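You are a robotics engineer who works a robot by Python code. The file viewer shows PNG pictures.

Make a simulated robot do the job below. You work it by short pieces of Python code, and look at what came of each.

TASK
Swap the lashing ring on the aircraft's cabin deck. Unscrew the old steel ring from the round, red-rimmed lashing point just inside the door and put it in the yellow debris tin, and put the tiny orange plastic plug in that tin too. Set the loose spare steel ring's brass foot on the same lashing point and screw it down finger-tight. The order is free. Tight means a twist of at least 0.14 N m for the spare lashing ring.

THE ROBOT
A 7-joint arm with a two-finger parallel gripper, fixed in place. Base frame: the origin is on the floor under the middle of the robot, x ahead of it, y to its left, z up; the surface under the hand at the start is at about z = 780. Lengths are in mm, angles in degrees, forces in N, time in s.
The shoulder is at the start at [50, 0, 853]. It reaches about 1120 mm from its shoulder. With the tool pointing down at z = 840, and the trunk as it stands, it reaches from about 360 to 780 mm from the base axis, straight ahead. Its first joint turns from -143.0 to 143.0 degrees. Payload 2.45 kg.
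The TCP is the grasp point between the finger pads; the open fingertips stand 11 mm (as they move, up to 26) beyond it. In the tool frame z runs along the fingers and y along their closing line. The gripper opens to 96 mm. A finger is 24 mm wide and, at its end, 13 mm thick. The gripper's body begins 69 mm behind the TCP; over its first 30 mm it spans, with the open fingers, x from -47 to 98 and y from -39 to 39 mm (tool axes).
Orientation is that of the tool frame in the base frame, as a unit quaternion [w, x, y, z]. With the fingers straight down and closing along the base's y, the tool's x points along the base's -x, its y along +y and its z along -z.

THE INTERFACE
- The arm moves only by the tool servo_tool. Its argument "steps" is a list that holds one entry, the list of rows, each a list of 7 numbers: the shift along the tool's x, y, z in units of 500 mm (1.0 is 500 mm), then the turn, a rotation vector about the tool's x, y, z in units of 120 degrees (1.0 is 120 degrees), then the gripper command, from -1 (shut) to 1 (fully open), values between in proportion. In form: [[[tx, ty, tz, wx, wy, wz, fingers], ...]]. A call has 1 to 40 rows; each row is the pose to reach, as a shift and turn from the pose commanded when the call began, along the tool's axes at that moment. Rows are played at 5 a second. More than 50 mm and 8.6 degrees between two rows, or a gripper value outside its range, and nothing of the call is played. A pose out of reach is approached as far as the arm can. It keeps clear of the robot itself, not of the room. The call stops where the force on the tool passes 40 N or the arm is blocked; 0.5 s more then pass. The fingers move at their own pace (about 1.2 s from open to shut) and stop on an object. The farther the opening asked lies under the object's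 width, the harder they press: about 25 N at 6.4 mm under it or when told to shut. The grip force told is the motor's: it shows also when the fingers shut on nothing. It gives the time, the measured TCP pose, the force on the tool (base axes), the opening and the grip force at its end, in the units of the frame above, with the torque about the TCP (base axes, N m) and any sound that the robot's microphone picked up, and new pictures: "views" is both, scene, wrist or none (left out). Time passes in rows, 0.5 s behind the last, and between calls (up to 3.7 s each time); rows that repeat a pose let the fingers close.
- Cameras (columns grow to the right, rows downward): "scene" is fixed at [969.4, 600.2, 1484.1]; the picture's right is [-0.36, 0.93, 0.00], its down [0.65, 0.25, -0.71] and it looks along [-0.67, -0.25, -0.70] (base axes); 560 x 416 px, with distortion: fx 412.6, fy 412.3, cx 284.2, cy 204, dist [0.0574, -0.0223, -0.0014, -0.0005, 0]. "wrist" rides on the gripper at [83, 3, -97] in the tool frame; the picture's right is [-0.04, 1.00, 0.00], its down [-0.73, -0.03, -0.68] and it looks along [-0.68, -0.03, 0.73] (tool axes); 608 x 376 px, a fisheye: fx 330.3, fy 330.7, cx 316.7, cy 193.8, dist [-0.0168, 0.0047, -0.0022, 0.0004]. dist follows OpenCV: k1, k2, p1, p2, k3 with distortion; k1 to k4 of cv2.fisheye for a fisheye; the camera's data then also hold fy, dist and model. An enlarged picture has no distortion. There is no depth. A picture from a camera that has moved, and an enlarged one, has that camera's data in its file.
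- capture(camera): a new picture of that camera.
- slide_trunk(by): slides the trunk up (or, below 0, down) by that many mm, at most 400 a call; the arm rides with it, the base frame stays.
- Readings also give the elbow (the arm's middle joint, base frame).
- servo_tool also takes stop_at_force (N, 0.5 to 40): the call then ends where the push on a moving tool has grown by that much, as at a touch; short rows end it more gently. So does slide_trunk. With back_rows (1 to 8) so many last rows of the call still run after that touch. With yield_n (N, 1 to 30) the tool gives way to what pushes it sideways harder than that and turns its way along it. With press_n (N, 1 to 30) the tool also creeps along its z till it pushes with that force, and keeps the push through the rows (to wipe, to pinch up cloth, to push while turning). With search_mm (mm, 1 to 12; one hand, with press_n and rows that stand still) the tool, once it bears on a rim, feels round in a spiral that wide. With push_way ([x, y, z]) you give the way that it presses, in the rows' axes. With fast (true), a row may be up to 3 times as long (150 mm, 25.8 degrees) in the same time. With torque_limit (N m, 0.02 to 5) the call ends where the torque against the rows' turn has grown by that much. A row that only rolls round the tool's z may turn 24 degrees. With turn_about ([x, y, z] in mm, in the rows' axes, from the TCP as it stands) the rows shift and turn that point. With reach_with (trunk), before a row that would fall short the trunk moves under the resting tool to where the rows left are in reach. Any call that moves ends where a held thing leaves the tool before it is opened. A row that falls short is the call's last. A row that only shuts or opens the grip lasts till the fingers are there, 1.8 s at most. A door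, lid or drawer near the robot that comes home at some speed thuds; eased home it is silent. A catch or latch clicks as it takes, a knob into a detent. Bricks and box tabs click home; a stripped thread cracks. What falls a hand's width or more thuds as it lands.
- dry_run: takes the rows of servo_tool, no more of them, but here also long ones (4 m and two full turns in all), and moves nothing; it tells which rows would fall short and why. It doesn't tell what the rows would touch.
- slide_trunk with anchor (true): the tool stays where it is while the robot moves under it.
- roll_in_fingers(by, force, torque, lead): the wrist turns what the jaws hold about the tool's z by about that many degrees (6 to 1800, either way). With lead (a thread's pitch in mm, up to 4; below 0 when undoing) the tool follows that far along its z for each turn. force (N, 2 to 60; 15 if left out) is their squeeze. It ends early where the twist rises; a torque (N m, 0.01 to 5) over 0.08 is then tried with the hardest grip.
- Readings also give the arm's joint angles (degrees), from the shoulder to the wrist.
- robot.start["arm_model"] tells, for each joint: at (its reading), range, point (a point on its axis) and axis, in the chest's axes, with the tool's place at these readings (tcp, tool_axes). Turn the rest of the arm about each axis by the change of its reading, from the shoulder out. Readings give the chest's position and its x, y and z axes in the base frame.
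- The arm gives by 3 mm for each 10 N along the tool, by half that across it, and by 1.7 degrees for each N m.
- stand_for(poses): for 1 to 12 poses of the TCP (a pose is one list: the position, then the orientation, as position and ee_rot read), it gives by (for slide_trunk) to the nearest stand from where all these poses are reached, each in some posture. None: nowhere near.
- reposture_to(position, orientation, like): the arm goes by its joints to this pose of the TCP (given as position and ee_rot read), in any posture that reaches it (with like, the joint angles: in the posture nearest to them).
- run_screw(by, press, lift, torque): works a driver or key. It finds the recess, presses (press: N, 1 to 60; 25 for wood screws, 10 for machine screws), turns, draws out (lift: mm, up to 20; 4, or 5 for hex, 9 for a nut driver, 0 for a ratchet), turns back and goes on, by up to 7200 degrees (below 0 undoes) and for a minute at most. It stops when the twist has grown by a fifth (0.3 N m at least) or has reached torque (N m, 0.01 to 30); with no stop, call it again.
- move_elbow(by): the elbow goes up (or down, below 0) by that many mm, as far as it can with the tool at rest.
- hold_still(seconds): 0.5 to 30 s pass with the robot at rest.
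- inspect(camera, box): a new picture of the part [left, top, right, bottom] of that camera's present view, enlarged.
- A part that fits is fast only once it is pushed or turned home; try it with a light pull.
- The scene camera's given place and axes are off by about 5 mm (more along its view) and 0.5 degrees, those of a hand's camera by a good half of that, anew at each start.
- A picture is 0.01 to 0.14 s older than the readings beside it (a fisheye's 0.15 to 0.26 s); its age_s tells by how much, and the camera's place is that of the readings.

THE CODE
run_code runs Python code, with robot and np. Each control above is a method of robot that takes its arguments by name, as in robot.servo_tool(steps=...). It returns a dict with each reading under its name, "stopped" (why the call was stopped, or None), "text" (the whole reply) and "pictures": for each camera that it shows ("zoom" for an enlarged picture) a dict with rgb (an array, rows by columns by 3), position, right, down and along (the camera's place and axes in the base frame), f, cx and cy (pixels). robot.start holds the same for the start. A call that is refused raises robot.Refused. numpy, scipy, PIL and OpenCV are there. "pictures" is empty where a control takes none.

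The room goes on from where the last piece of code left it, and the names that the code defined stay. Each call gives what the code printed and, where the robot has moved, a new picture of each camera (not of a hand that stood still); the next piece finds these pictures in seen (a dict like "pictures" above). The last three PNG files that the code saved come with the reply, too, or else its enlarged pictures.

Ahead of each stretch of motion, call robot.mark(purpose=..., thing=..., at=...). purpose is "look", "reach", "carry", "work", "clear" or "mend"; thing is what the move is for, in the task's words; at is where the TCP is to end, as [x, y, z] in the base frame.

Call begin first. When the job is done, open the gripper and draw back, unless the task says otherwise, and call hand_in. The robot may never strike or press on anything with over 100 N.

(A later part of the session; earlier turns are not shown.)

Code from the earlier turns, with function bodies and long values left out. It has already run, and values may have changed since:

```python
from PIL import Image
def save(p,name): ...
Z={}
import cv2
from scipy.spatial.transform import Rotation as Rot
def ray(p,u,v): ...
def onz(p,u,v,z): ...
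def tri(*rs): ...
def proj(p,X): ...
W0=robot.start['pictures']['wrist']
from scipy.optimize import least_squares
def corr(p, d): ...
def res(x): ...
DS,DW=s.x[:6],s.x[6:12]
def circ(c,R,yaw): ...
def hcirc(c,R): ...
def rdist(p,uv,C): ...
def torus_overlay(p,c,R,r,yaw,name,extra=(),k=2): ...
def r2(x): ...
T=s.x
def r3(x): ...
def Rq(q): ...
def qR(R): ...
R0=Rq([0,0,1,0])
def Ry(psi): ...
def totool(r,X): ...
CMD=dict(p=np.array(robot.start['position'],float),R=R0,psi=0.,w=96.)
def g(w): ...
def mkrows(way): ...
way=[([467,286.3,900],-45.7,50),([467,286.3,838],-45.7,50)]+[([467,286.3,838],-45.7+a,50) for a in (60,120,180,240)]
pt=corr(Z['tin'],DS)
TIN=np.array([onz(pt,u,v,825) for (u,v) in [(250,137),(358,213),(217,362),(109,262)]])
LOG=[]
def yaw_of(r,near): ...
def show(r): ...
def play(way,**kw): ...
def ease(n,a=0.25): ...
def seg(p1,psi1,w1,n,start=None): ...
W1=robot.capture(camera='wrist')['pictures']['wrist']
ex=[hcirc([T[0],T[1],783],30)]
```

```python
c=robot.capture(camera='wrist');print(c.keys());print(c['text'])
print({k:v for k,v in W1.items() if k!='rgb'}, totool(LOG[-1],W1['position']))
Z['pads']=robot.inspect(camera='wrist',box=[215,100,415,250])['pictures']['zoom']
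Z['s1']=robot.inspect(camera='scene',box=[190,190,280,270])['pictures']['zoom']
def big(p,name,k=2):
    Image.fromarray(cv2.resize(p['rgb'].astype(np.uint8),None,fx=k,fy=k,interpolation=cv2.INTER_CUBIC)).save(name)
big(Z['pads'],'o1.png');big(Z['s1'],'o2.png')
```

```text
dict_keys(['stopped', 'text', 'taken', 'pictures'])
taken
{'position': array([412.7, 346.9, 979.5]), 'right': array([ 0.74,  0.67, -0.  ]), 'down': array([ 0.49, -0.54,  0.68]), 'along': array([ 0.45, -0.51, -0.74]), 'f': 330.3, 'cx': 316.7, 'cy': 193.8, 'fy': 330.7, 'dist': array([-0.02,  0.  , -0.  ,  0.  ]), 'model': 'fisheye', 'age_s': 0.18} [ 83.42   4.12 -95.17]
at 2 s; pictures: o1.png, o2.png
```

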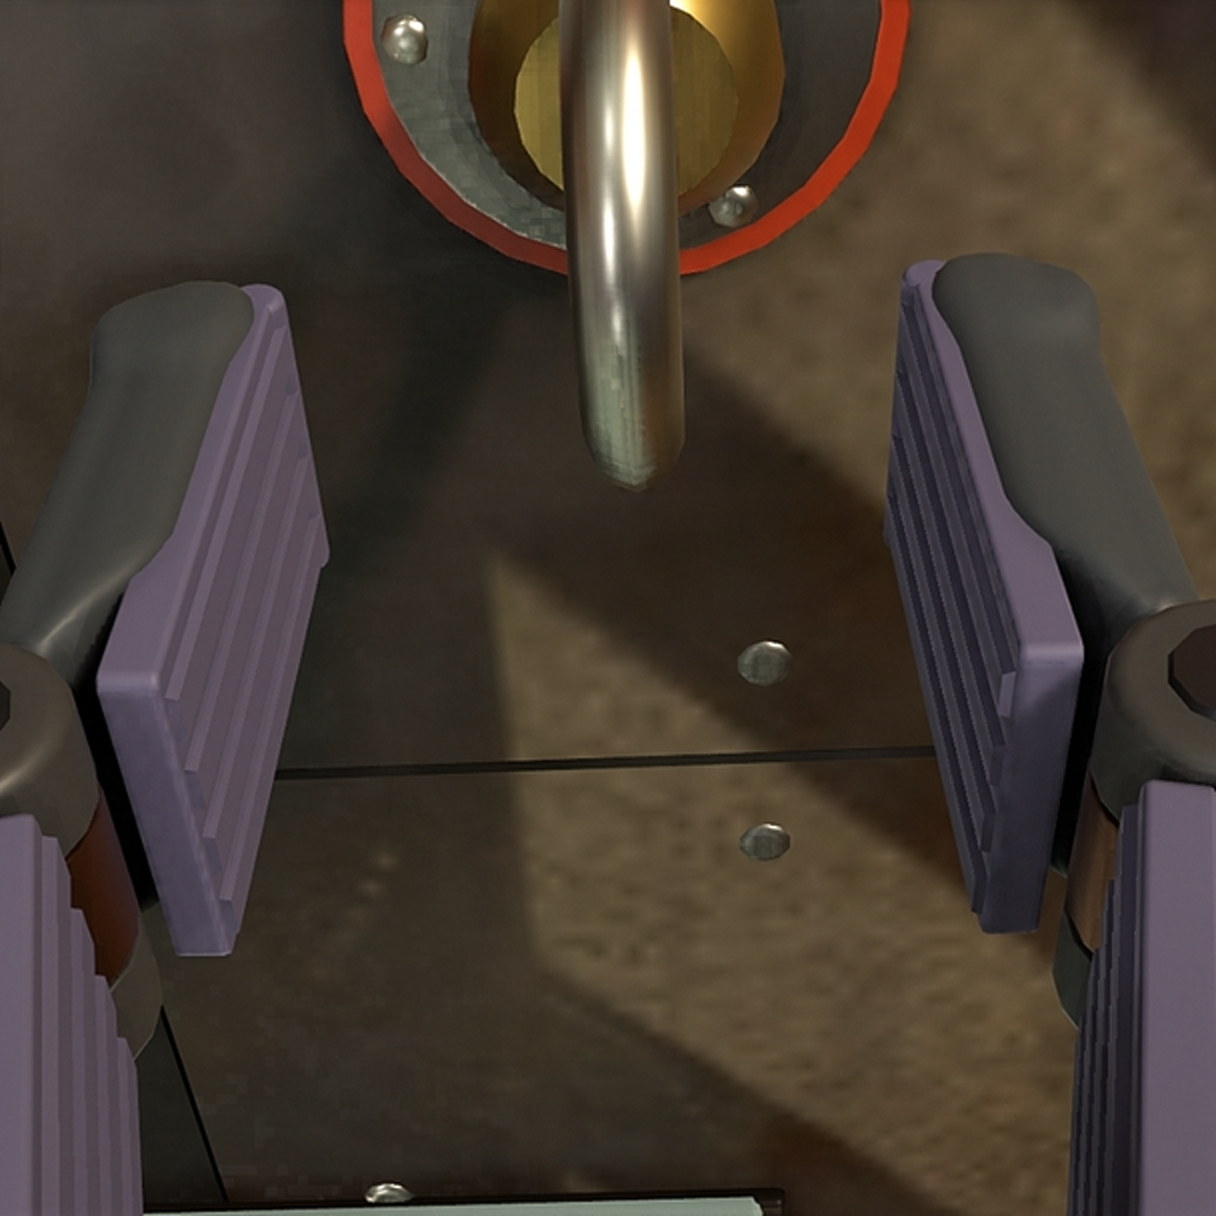

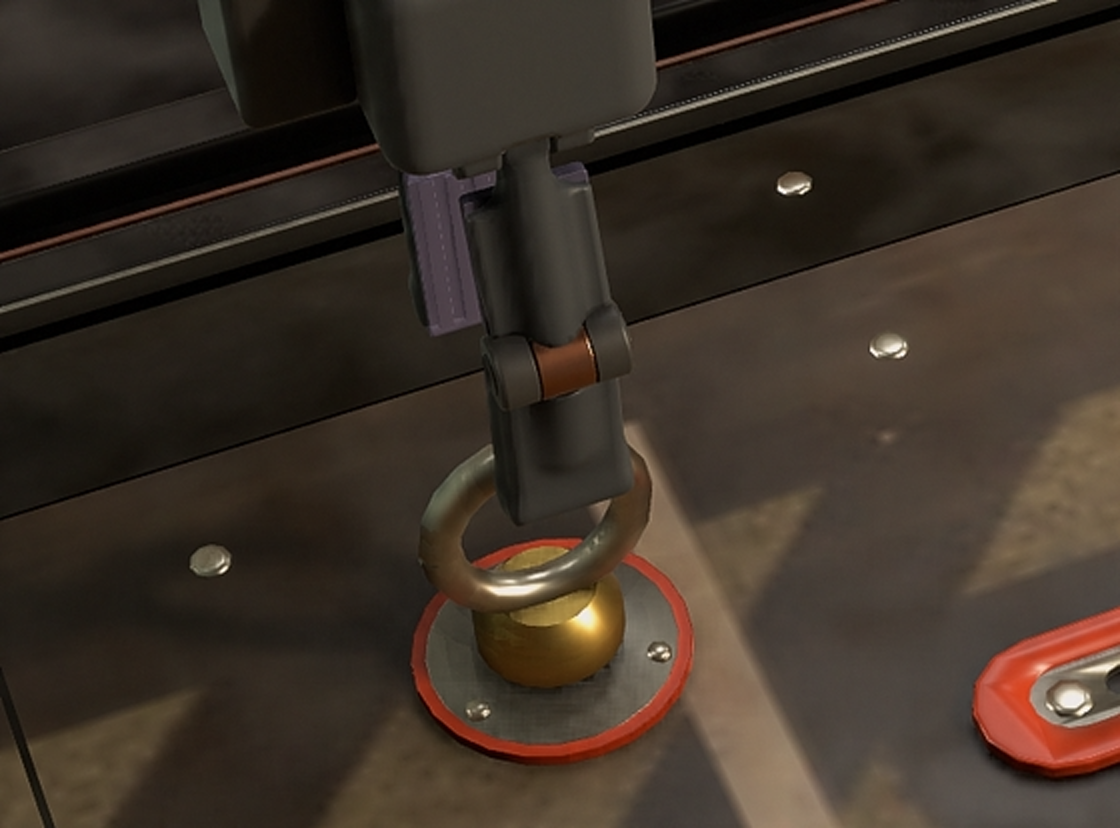

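```python
Z['w1b']=robot.inspect(camera='wrist',box=[430,10,590,230])['pictures']['zoom']
Z['w1c']=robot.inspect(camera='wrist',box=[190,0,330,130])['pictures']['zoom']
big(Z['w1b'],'o1.png');big(Z['w1c'],'o2.png');big(Z['wa'],'o3.png')
```

```text
at 2 s; pictures: o1.png, o2.png, o3.png
```

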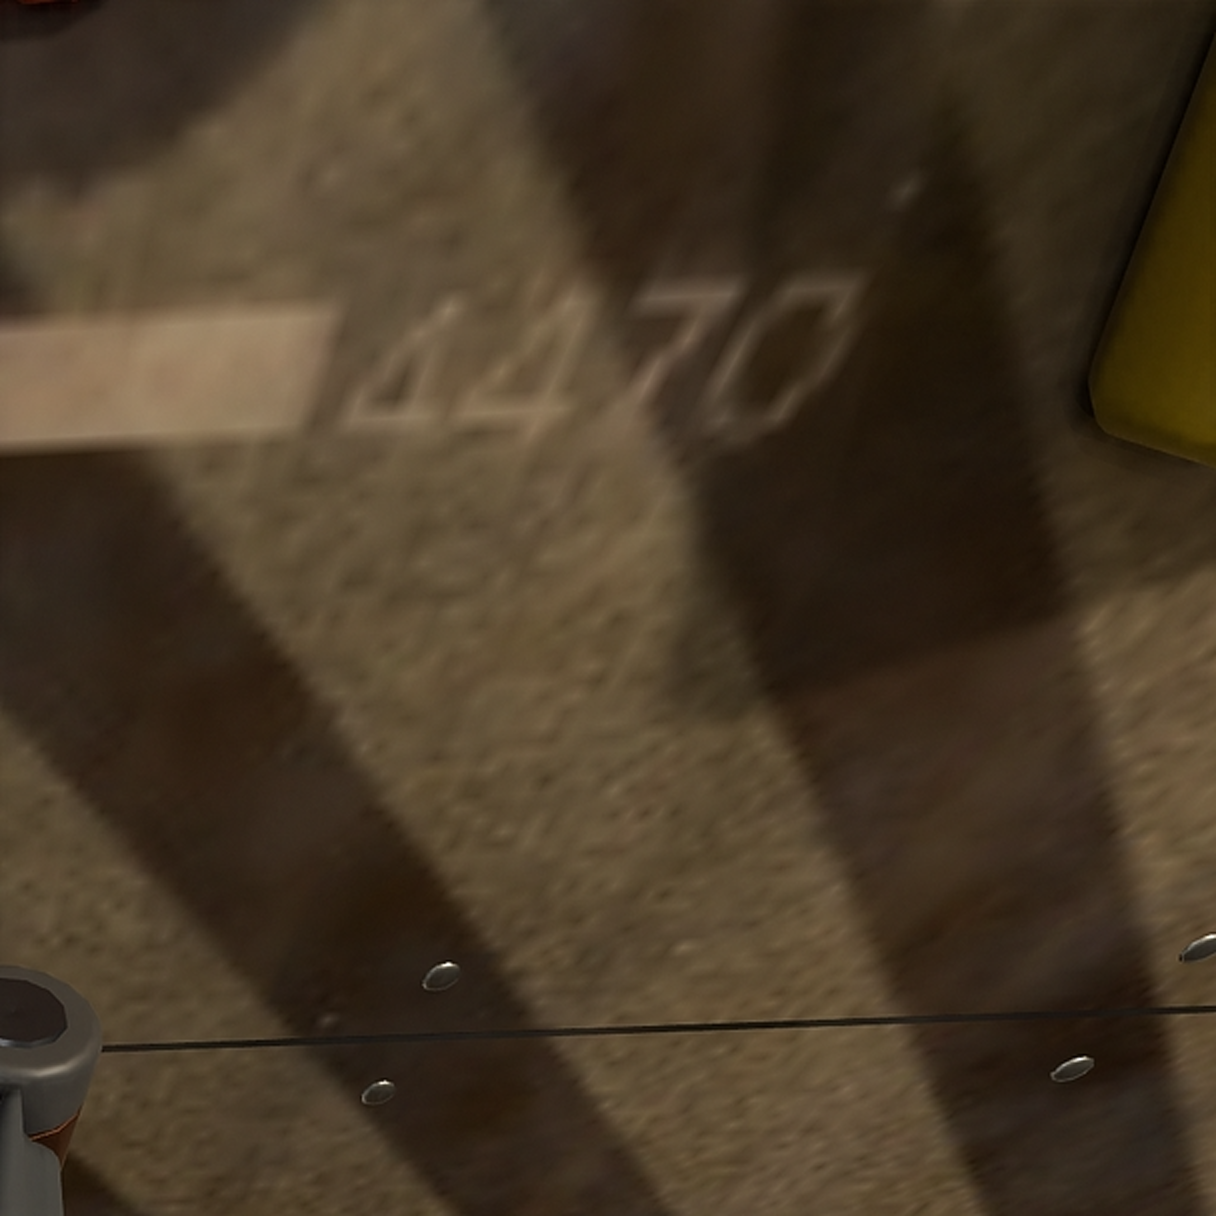

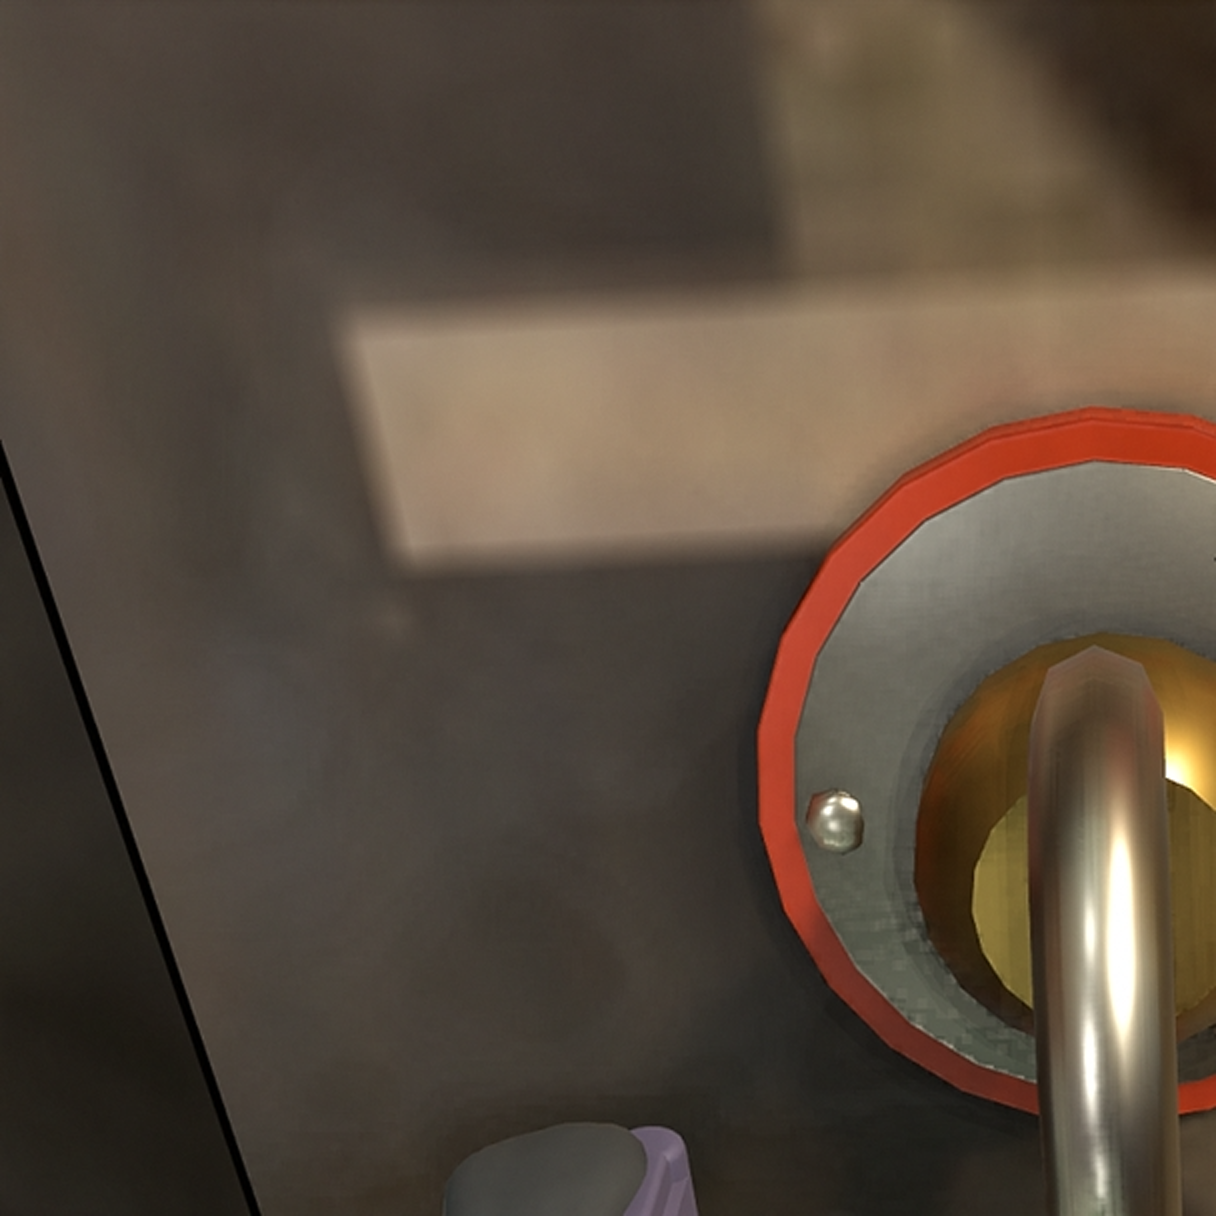

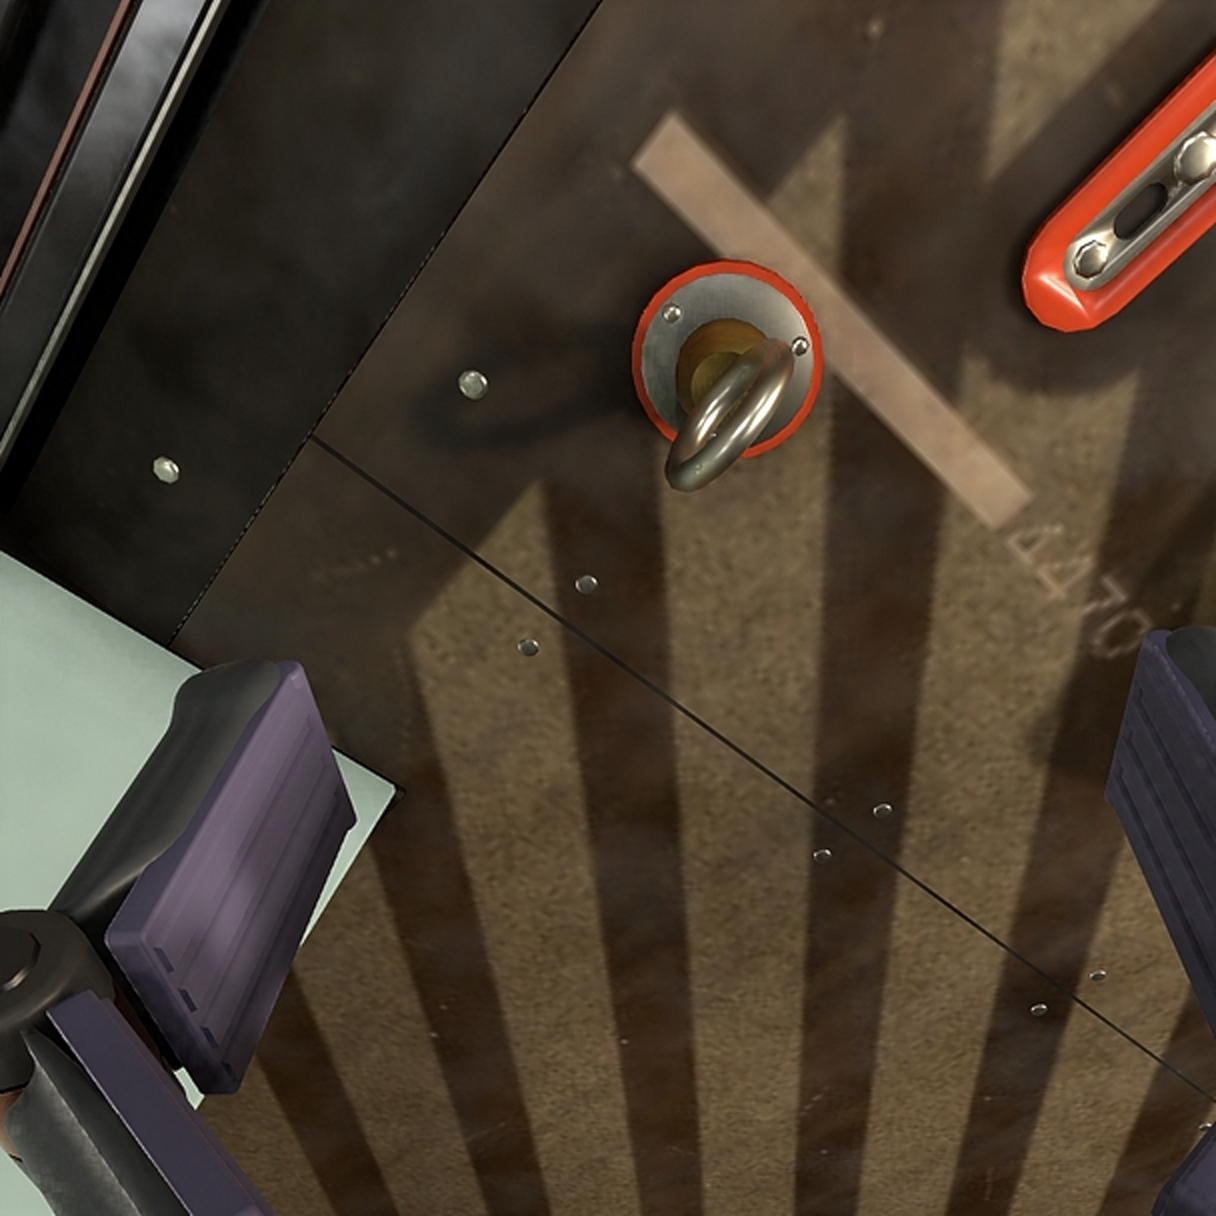

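```python
def h(n,u,v): return (n,(u+.5)/2-.5,(v+.5)/2-.5)
# name: (kind, observations)
PTS={
'f1':('floor',[('a',145.5,102),h('wa',166,469.5)]),
'f2':('floor',[('a',268.5,115),h('wa',473,384.5),h('s1',210,561)]),
'f3':('floor',[('a',254,187),h('wa',586,584),h('w1',736,1045),h('pads',765,662)]),
'f4':('floor',[('a',210,202),h('wa',528,647),h('pads',765,842)]),
'f5':('floor',[('a',313,352),h('wa',882,810),h('w1b',441,976)]),
'f6':('floor',[('a',264.5,371.5),h('wa',822,855),h('w1b',378,1092)]),
'f7':('floor',[h('wa',1038.5,1009.5),h('w1b',1072,1068)]),
'f8':('floor',[('tin',485,166),('wtin',507.5,150)]),
'f9':('floor',[('tin',459,258),('wtin',393,299.5)]),
'f10':('floor',[('tin',529,367),('wtin',410,382)]),
't1':('tape',[h('wa',671,109),h('w1c',338,316)]),
't2':('tape',[h('wa',631,163),h('w1c',400,568)]),
't3':('tape',[h('wa',1034,495),h('w1b',341,300)]),
't4':('tape',[h('wa',995,530),h('w1b',299,431)]),
'p1':('plate',[h('old',652,524),h('wold',842,548),h('w1',708,167),h('s1',659,652)]),
'p2':('plate',[h('wold',420,439),h('w1',360,393),h('w1c',836,822)]),
'p3':('plate',[h('old',409,602),h('w1',704,567),h('s1',478,711)]),
'k1':('free',[('tin',153,62),('wtin',35,168)]),
'k2':('free',[('tin',192,48),('wtin',94,111)]),
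}
Rc0=np.stack([R0.inv().apply(W0[k]) for k in('right','down','along')],1)
u_,_,v_=np.linalg.svd(Rc0);Rc0=u_@v_
CT=np.array([82.9,3.3,-96.9])
def toolpose(p):
    R=np.stack([p['right'],p['down'],p['along']],1)@Rc0.T
    return np.array(p['position'])-R@CT,R
def intool(p):
    q=dict(p);q['position']=CT;q['right'],q['down'],q['along']=Rc0.T;return q
print(toolpose(W0),toolpose(W1))
def isw(p): return abs(p['position'][2]-1484.1)>1
# pad corners: (picture,u,v,sx,sy,end,inner,opening)
PAD=[(h('pads',160,690),1,-1,'b',1,44.2),(h('pads',235,953),-1,-1,'b',1,44.2),(h('pads',1020,662),1,1,'b',1,44.2),(h('pads',982,932),-1,1,'b',1,44.2),
(h('pads',98,692),1,-1,'b',0,44.2),(h('pads',177,955),-1,-1,'b',0,44.2),(h('pads',1084,660),1,1,'b',0,44.2),(h('pads',1036,932),-1,1,'b',0,44.2),
(h('wa',142,945),1,-1,'B',1,96.2),(h('wa',235,1093),-1,-1,'B',1,96.2),(h('wa',106,937),1,-1,'B',0,96.2),(h('wa',203,1091),-1,-1,'B',0,96.2)]
def BA(usepad=True):
    names=list(PTS)
    def res(x):
        ds,dw=x[:6],x[6:12];zf,zt,zp,a,rib,thk,zb,zB=x[12:20];P=x[20:].reshape(-1,3);r=[]
        C={}
        for n,X in zip(names,P):
            kind,obs=PTS[n]
            for o in obs:
                if o[0] not in C: C[o[0]]=corr(Z[o[0]],dw if isw(Z[o[0]]) else ds)
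                p=C[o[0]];dep=(X-p['position'])@p['along']
                sg=np.hypot(0.25 if kind=='tape' else 0.12,0.5*dep/p['f'])
                r+=list((proj(p,X)[0]-o[1:])*dep/p['f']/sg)
            if kind!='free': r.append((X[2]-dict(floor=zf,tape=zt,plate=zp)[kind])/0.15)
        for o,sx,sy,e,inn,w in PAD:
            p=corr(intool(Z[o[0]]),dw);X=np.array([sx*a,sy*(w/2+rib+(0 if inn else thk)),zb if e=='b' else zB])
            dep=(X-p['position'])@p['along'];r+=list((proj(p,X)[0]-o[1:])*dep/p['f']/(0.25 if usepad else 100))
        r+=list(ds/[4,4,7,.4,.4,.4])+list(dw/[2,2,3,.25,.25,.25])+[(zt-780)/3,(zf-zt-0.5)/.5,(rib-.7)/.7,(a-12)/2,(thk-3)/2,(zb+22)/10,(zB+36)/10]
        return np.array(r)
    x0=np.r_[DS,DW,780,780,784,12,1,3,-22,-36,np.concatenate([onz(Z[PTS[n][1][-1][0]],*PTS[n][1][-1][1:],781) for n in names])]
    s=least_squares(res,x0,loss='soft_l1');cov=np.linalg.inv(s.jac.T@s.jac)
    P=dict(zip(names,s.x[20:].reshape(-1,3)))
    print('cost',s.cost,len(s.fun)-len(s.x),'ds',s.x[:6],'dw',s.x[6:12],'sd',np.sqrt(np.diag(cov))[6:12],s.x[12:20],'centre',(P['p1']+P['p2']+P['p3'])/3)
    return s,P
s,P=BA(False);s,P=BA(True);print(P['p1'],P['p2'],P['p3'])
```

```text
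(array([ 429.5,  288.4, 1039.8]), array([[-1.,  0.,  0.],
       [-0.,  1.,  0.],
       [ 0., -0., -1.]])) (array([467.8 , 285.19, 882.4 ]), array([[-0.7 ,  0.71, -0.01],
       [ 0.71,  0.7 , -0.  ],
       [ 0.  , -0.  , -1.  ]]))
cost 16.86051386124025 79 ds [ -1.03  -2.2  -12.74   0.47  -0.11  -0.07] dw [2.83 0.72 0.98 0.1  0.16 0.06] sd [0.64 1.54 1.72 0.12 0.16 0.16] [777.98 777.6  782.78  12.     0.7    3.   -21.79 -35.85] centre [469.93 288.3  782.78]
cost 28.411815426427808 79 ds [-1.1  -3.65 -9.97  0.44 -0.17 -0.09] dw [0.97 2.31 2.03 0.47 0.25 0.03] sd [0.3  1.82 1.96 0.08 0.13 0.12] [778.06 777.78 783.09  11.29   1.85   3.45 -17.42 -31.54] centre [469.03 286.99 783.09]
[463.36 309.69 783.11] [452.38 270.67 783.11] [491.35 280.61 783.06]
at 2 s; pictures: none, as the robot has not moved
```

```python
DS,DW=s.x[:6],s.x[6:12];CEN=(P['p1']+P['p2']+P['p3'])/3
tp,tR=toolpose(W1)
print('centre in tool',tR.T@(CEN-tp))
p=corr(Z['s1'],DS)
for uv in [(517,523),(630,492),(573.5,507.5),(568,366)]:
  for yy in (33,36,39,42):
    o,d=ray(p,*h('s1',*uv)[1:]);o=tR.T@(o-tp);d=tR.T@d
    print(uv,o+d*(yy-o[1])/d[1])
# finger outer edge in wrist view
p=corr(intool(Z['pads']),DW)
for uv in [(1092,290),(1098,380),(93,325),(283,292),(902,272)]:
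    o,d=ray(p,*h('pads',*uv)[1:]);print(uv,o+d*(10.5-o[0])/d[0])
```

```text
centre in tool [ 0.15  2.63 99.28]
(517, 523) [-10.14  33.    23.52]
(517, 523) [-10.78  36.    20.02]
(517, 523) [-11.42  39.    16.51]
(517, 523) [-12.06  42.    13.01]
(630, 492) [13.17 33.   24.91]
(630, 492) [12.4 36.  21.4]
(630, 492) [11.63 39.   17.89]
(630, 492) [10.87 42.   14.38]
(573.5, 507.5) [ 1.46 33.   24.21]
(573.5, 507.5) [ 0.76 36.   20.7 ]
(573.5, 507.5) [ 0.05 39.   17.2 ]
(573.5, 507.5) [-0.65 42.   13.69]
(568, 366) [  3.83  33.   -15.83]
(568, 366) [  3.11  36.   -19.11]
(568, 366) [  2.39  39.   -22.4 ]
(568, 366) [  1.68  42.   -25.69]
(1092, 290) [10.5  35.94 24.1 ]
(1098, 380) [10.5 34.1 12.2]
(93, 325) [ 10.5  -36.35  24.31]
(283, 292) [ 10.5  -22.94  28.11]
(902, 272) [10.5  22.75 27.7 ]
at 2 s; pictures: none, as the robot has not moved
```

```python
robot.mark(purpose='reach',thing='old steel ring',at=[468.7,287.5,840])
r=play(seg([468.7,287.5,839.6],-45.7,22,4))
Z['w2']=robot.inspect(camera='wrist',box=[215,70,415,270])['pictures']['zoom']
Z['s2']=robot.inspect(camera='scene',box=[195,210,275,275])['pictures']['zoom']
print(toolpose(Z['w2']))
big(Z['w2'],'o1.png');big(Z['s2'],'o2.png')
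```

```text
t 3.3 pos [470.3, 287.0, 840.3] psi -45.6 z-axis [ 0.21 -0.09] F [0.0, 0.3, -0.7] T [0.01, -0.04, 0.03] w 21.7 0.0 q [-34.2, 11.5, -0.2, 24.4, 0.4, 15.9, 79.9] stop None
(array([470.28, 285.8 , 840.65]), array([[-0.7 ,  0.72,  0.  ],
       [ 0.72,  0.7 ,  0.  ],
       [ 0.  ,  0.  , -1.  ]]))
at 3 s; pictures: scene, wrist, o1.png, o2.png
```

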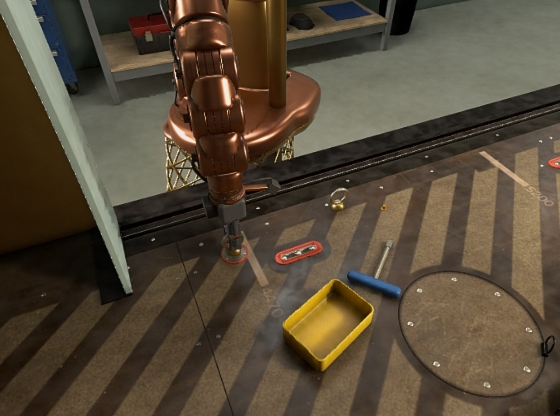

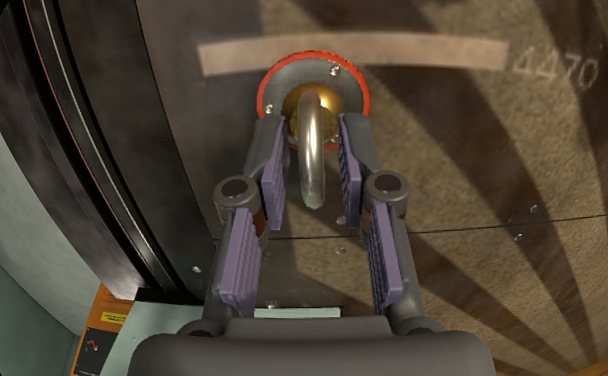

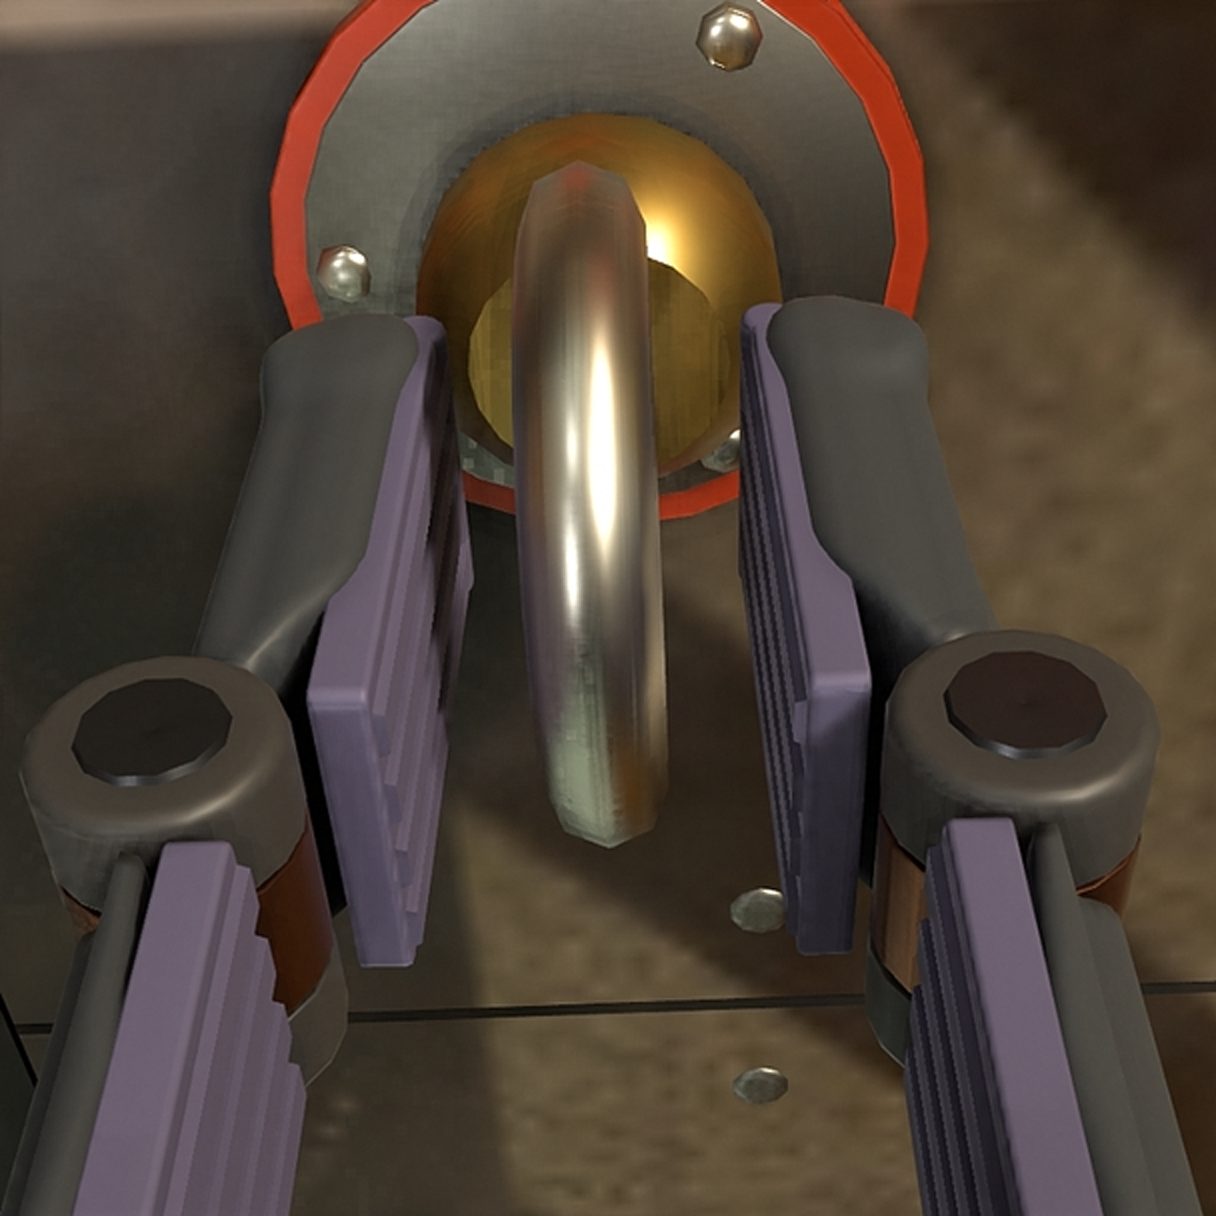

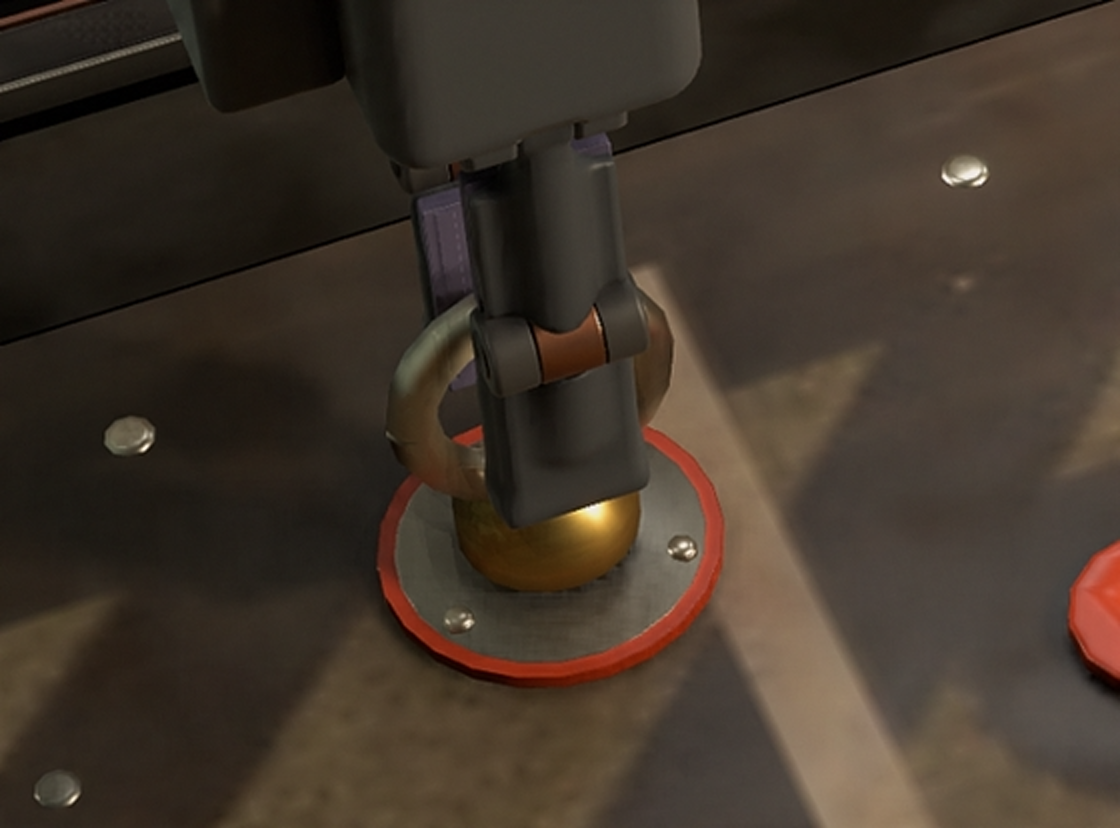

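```python
PTS['f2'][1].append(h('s2',129,436));PTS['f3'][1].extend([h('s2',57,789),h('w2',758,910)]);PTS['f4'][1].append(h('w2',760,1085))
PTS['p1'][1].extend([h('w2',729,37),h('s2',682,548)]);PTS['p2'][1].append(h('w2',344,273));PTS['p3'][1].append(h('s2',459,621))
PAD+=[(h('w2',367,702),1,-1,'c',1,21.9),(h('w2',415,965),-1,-1,'c',1,21.9),(h('w2',808,688),1,1,'c',1,21.9),(h('w2',799,954),-1,1,'c',1,21.9),
(h('w2',307,703),1,-1,'c',0,21.9),(h('w2',360,967),-1,-1,'c',0,21.9),(h('w2',871,686),1,1,'c',0,21.9),(h('w2',852,953),-1,1,'c',0,21.9)]
def vkey(p): return tuple(np.round(p['position'],1))
def BA():
    names=list(PTS);views=sorted({vkey(Z[o[0]]) for n in names for o in PTS[n][1] if isw(Z[o[0]])},key=lambda k:-k[2]);nv=len(views)
    def res(x):
        ds,dw=x[:6],x[6:12];zf,zt,zp,a,rib,thk,zb,zB,zc=x[12:21];V=x[21:21+6*nv].reshape(-1,6);P=x[21+6*nv:].reshape(-1,3);r=[]
        C={}
        for n,X in zip(names,P):
            kind,obs=PTS[n]
            for o in obs:
                if o[0] not in C: C[o[0]]=corr(Z[o[0]],dw+V[views.index(vkey(Z[o[0]]))] if isw(Z[o[0]]) else ds)
                p=C[o[0]];dep=(X-p['position'])@p['along']
                sg=np.hypot(0.25 if kind=='tape' else 0.1,0.5*dep/p['f'])
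                r+=list((proj(p,X)[0]-o[1:])*dep/p['f']/sg)
            if kind!='free': r.append((X[2]-dict(floor=zf,tape=zt,plate=zp)[kind])/0.15)
        for o,sx,sy,e,inn,w in PAD:
            p=corr(intool(Z[o[0]]),dw);X=np.array([sx*a,sy*(w/2+rib+(0 if inn else thk)),dict(b=zb,B=zB,c=zc)[e]])
            dep=(X-p['position'])@p['along'];r+=list((proj(p,X)[0]-o[1:])*dep/p['f']/0.15)
        r+=list(ds/[4,4,7,.4,.4,.4])+list(dw/[2,2,3,.25,.25,.25])+[(zt-780)/3,(zf-zt-0.5)/.5,(rib-.7)/.7]+list((V/[.6,.6,.6,.12,.12,.12]).ravel())
        return np.array(r)
    x0=np.r_[DS,DW,780,780,784,12,1,3,-22,-36,-20,np.zeros(6*nv),np.concatenate([onz(Z[PTS[n][1][-1][0]],*PTS[n][1][-1][1:],781) for n in names])]
    s=least_squares(res,x0,loss='soft_l1');cov=np.linalg.inv(s.jac.T@s.jac)
    P=dict(zip(names,s.x[21+6*nv:].reshape(-1,3)));V=dict(zip(views,s.x[21:21+6*nv].reshape(-1,6)))
    print('cost',s.cost,len(s.fun)-len(s.x),'ds',s.x[:6],'dw',s.x[6:12],'sd',np.sqrt(np.diag(cov))[6:12],s.x[12:21],'centre',(P['p1']+P['p2']+P['p3'])/3)
    print(V)
    return s,P,V
s,P,V=BA();DS,DW=s.x[:6],s.x[6:12];CEN=(P['p1']+P['p2']+P['p3'])/3
tp,tR=toolpose(corr(Z['w2'],V[vkey(Z['w2'])]));print(tp,tR[:,2]*57.3)
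print('centre in tool',tR.T@(CEN-tp),'ring centre',tR.T@(CEN+[0,0,40]-tp))
p=corr(Z['s2'],DS)
for uv in [(511,528),(648,487),(579.5,507.5)]:
  for yy in (22,24,26):
    o,d=ray(p,*h('s2',*uv)[1:]);o=tR.T@(o-tp);d=tR.T@d
    print(uv,o+d*(yy-o[1])/d[1])
p=corr(intool(Z['w2']),DW)
for uv in [(924,335),(264,360),(440,322),(745,312)]:
    o,d=ray(p,*h('w2',*uv)[1:]);print(uv,o+d*(10.5-o[0])/d[0])
```

```text
cost 25.202341967744466 106 ds [-4.45 -4.74 -4.59  0.33 -0.1  -0.13] dw [1.17 1.11 3.16 0.05 0.12 0.01] sd [0.27 1.65 1.79 0.14 0.13 0.09] [778.69 778.17 783.31  11.36   1.67   3.47 -16.84 -30.84 -15.57] centre [469.9  286.02 783.31]
{(np.float64(346.6), np.float64(291.7), np.float64(1136.7)): array([-0.43, -0.45,  0.13,  0.14,  0.06, -0.06]), (np.float64(412.7), np.float64(346.9), np.float64(979.5)): array([ 0.41,  0.33,  0.07, -0.02, -0.06,  0.11]), (np.float64(414.7), np.float64(347.3), np.float64(937.6)): array([ 0.08, -0.2 , -0.63, -0.02,  0.03, -0.01])}
[470.02 286.3  841.  ] [  0.04   0.07 -57.3 ]
centre in tool [-0.14 -0.36 57.69] ring centre [-0.13 -0.3  17.69]
(511, 528) [-11.46  22.    25.45]
(511, 528) [-11.88  24.    23.01]
(511, 528) [-12.3   26.    20.57]
(648, 487) [12.35 22.   26.22]
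(648, 487) [11.84 24.   23.78]
(648, 487) [11.33 26.   21.34]
(579.5, 507.5) [ 0.39 22.   25.83]
(579.5, 507.5) [-0.07 24.   23.39]
(579.5, 507.5) [-0.54 26.   20.96]
(924, 335) [10.5  24.15 24.66]
(264, 360) [ 10.5  -24.35  24.54]
(440, 322) [ 10.5  -11.66  29.17]
(745, 312) [10.5  11.3  28.98]
at 3 s; pictures: none, as the robot has not moved
```

```python
AX=CMD['p'].copy()
r=play([(AX,-45.7,0)])
print(r['text'])
if np.linalg.norm(r['ft_force'])<8 and 4<r['gripper_width']<11:
    robot.mark(purpose='work',thing='old steel ring',at=[468.7,287.5,841])
    r=play(seg(AX+[0,0,1.3],-45.7+240,0,15),torque_limit=1.5)
    print(r['text'])
    Z['w3']=robot.inspect(camera='wrist',box=[215,40,415,240])['pictures']['zoom']
    Z['s3']=robot.inspect(camera='scene',box=[195,210,275,275])['pictures']['zoom']
    big(Z['w3'],'o1.png');big(Z['s3'],'o2.png')
```

```text
t 4.3 pos [470.1, 287.1, 839.9] psi -45.7 z-axis [ 0.11 -0.04] F [-0.6, -0.4, -0.2] T [0.0, -0.01, 0.08] w 8.0 24.9 q [-34.2, 11.5, -0.2, 24.4, 0.4, 15.9, 79.8] stop None
t: 4.3
position: [470.1, 287.1, 839.9]
ee_rot: [0.001, 0.388, 0.921, 0.0]
ft_force: [-0.6, -0.4, -0.2]
mean force: [-0.3, -0.77, -0.01]
ft_torque: [0.0, -0.01, 0.08]
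gripper_width: 8.0
gripper_force: 24.9
joint angles: [-34.2, 11.5, -0.2, 24.4, 0.4, 15.9, 79.8]
elbow: [341.9, 199.6, 1267.7]
joints allow a turn about the tool's z of: [110.0, -270.0]
trunk travel left (down, up): [-513.0, 127.0]
chest position: [0.4, 0.3, 939.2]
chest axes: [[1.0, 0.0, 0.0], [0.0, 1.0, -0.0002], [0.0, 0.0002, 1.0]]
t 7.6 pos [470.5, 287.5, 840.0] psi 194.5 z-axis [ 0.13 -0.1 ] F [2.7, -1.6, 0.0] T [0.05, 0.06, -0.05] w 8.0 24.8 q [-58.5, 9.3, 27.3, 22.2, -54.2, 20.9, -136.9] stop None
t: 7.6
position: [470.5, 287.5, 840.0]
ee_rot: [0.001, 0.992, 0.126, 0.001]
ft_force: [2.7, -1.6, 0.0]
ft_torque: [0.05, 0.06, -0.05]
gripper_width: 8.0
gripper_force: 24.8
joint angles: [-58.5, 9.3, 27.3, 22.2, -54.2, 20.9, -136.9]
elbow: [368.8, 126.9, 1229.9]
joints allow a turn about the tool's z of: [350.0, -30.0]
trunk travel left (down, up): [-513.0, 127.0]
chest position: [0.3, -0.2, 935.5]
chest axes: [[1.0, 0.0, -0.0001], [0.0, 1.0, -0.0001], [0.0001, 0.0001, 1.0]]
at 8 s; pictures: scene, wrist, o1.png, o2.png
```

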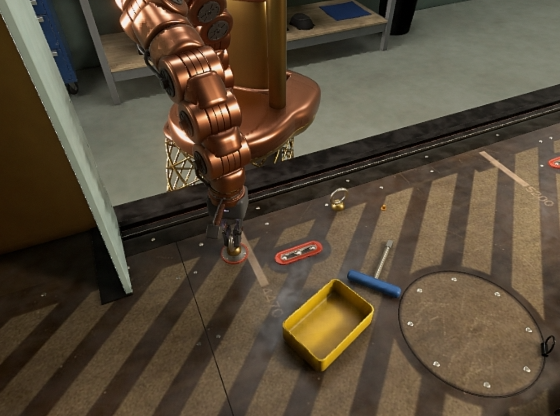

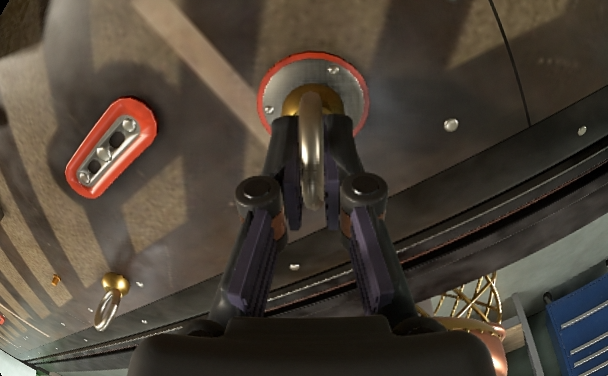

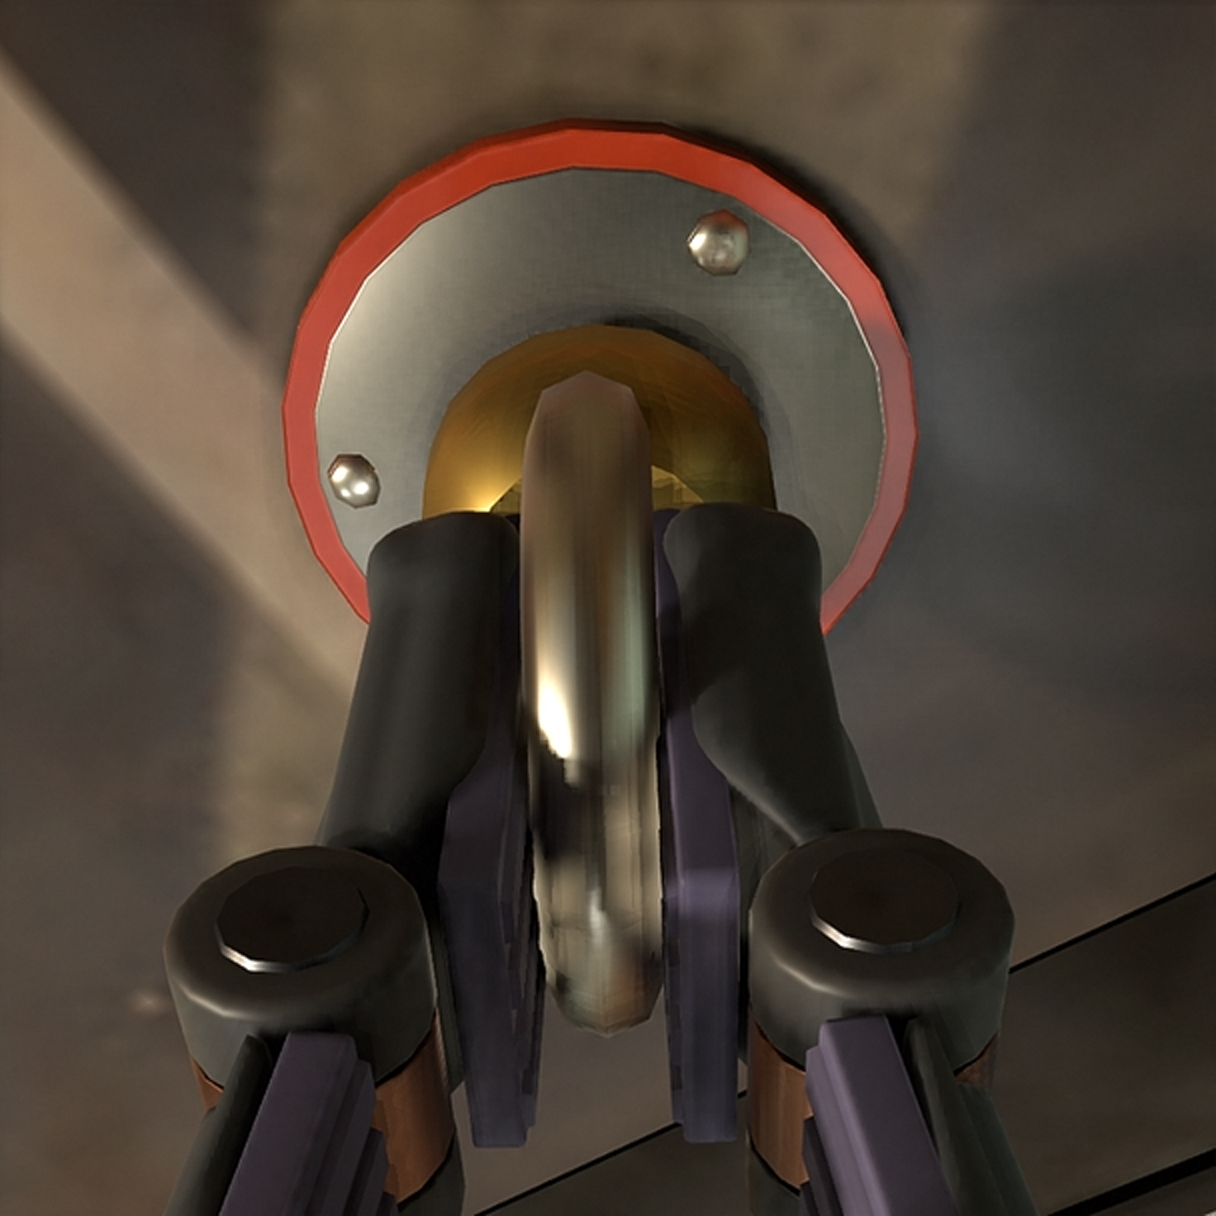

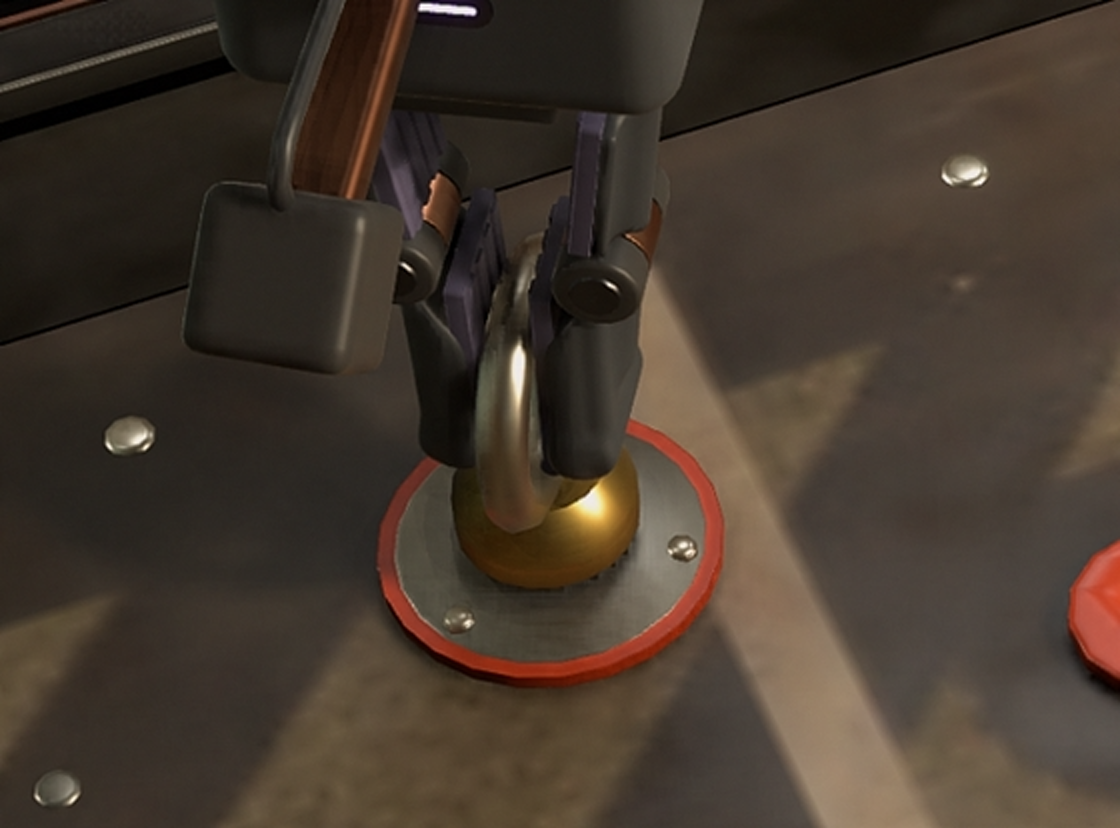

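```python
def regrip(p,psi_to,wo=62,n=10):
    p0,psi0=CMD['p'],CMD['psi']
    way=[(p0,psi0,wo)]
    b=seg(p,psi_to,wo,n,start=(p0,psi0,wo));b[-1]=(b[-1][0],b[-1][1],34)
    return way+b+[(np.array(p),psi_to,0)]
turned=240
def unscrew(pitch=1.8,pull=1.2):
    global turned
    p=AX+[0,0,pitch*turned/360]
    way=regrip(p,14.3)
    way+=seg(p+[0,0,pitch/2+pull],194.3,0,10,start=way[-1])
    way+=[way[-1]]*1
    r=play(way);turned+=180
    print(turned,[l for l in r['text'].split('\n') if 'mean' in l or 'sound' in l or 'heard' in l])
    return r
robot.mark(purpose='work',thing='old steel ring',at=[468.7,287.5,843])
r=unscrew();print(r['text'])
Z['s4']=robot.inspect(camera='scene',box=[195,210,275,275])['pictures']['zoom'];big(Z['s4'],'o2.png')
```

```text
t 14.3 pos [470.1, 286.7, 841.2] psi 194.1 z-axis [ 0.03 -0.23] F [1.2, -2.0, -2.3] T [0.0, 0.05, -0.01] w 8.0 24.9 q [-59.1, 9.3, 27.7, 22.0, -54.8, 21.1, -136.7] stop None
420 []
t: 14.3
position: [470.1, 286.7, 841.2]
ee_rot: [0.002, 0.992, 0.123, 0.0]
ft_force: [1.2, -2.0, -2.3]
ft_torque: [0.0, 0.05, -0.01]
gripper_width: 8.0
gripper_force: 24.9
joint angles: [-59.1, 9.3, 27.7, 22.0, -54.8, 21.1, -136.7]
elbow: [368.8, 126.9, 1229.9]
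joints allow a turn about the tool's z of: [350.0, -30.0]
trunk travel left (down, up): [-513.0, 127.0]
chest position: [0.3, -0.1, 937.5]
chest axes: [[1.0, 0.0001, -0.0001], [-0.0001, 1.0, -0.0001], [0.0001, 0.0001, 1.0]]
at 14 s; pictures: scene, wrist, o2.png
```

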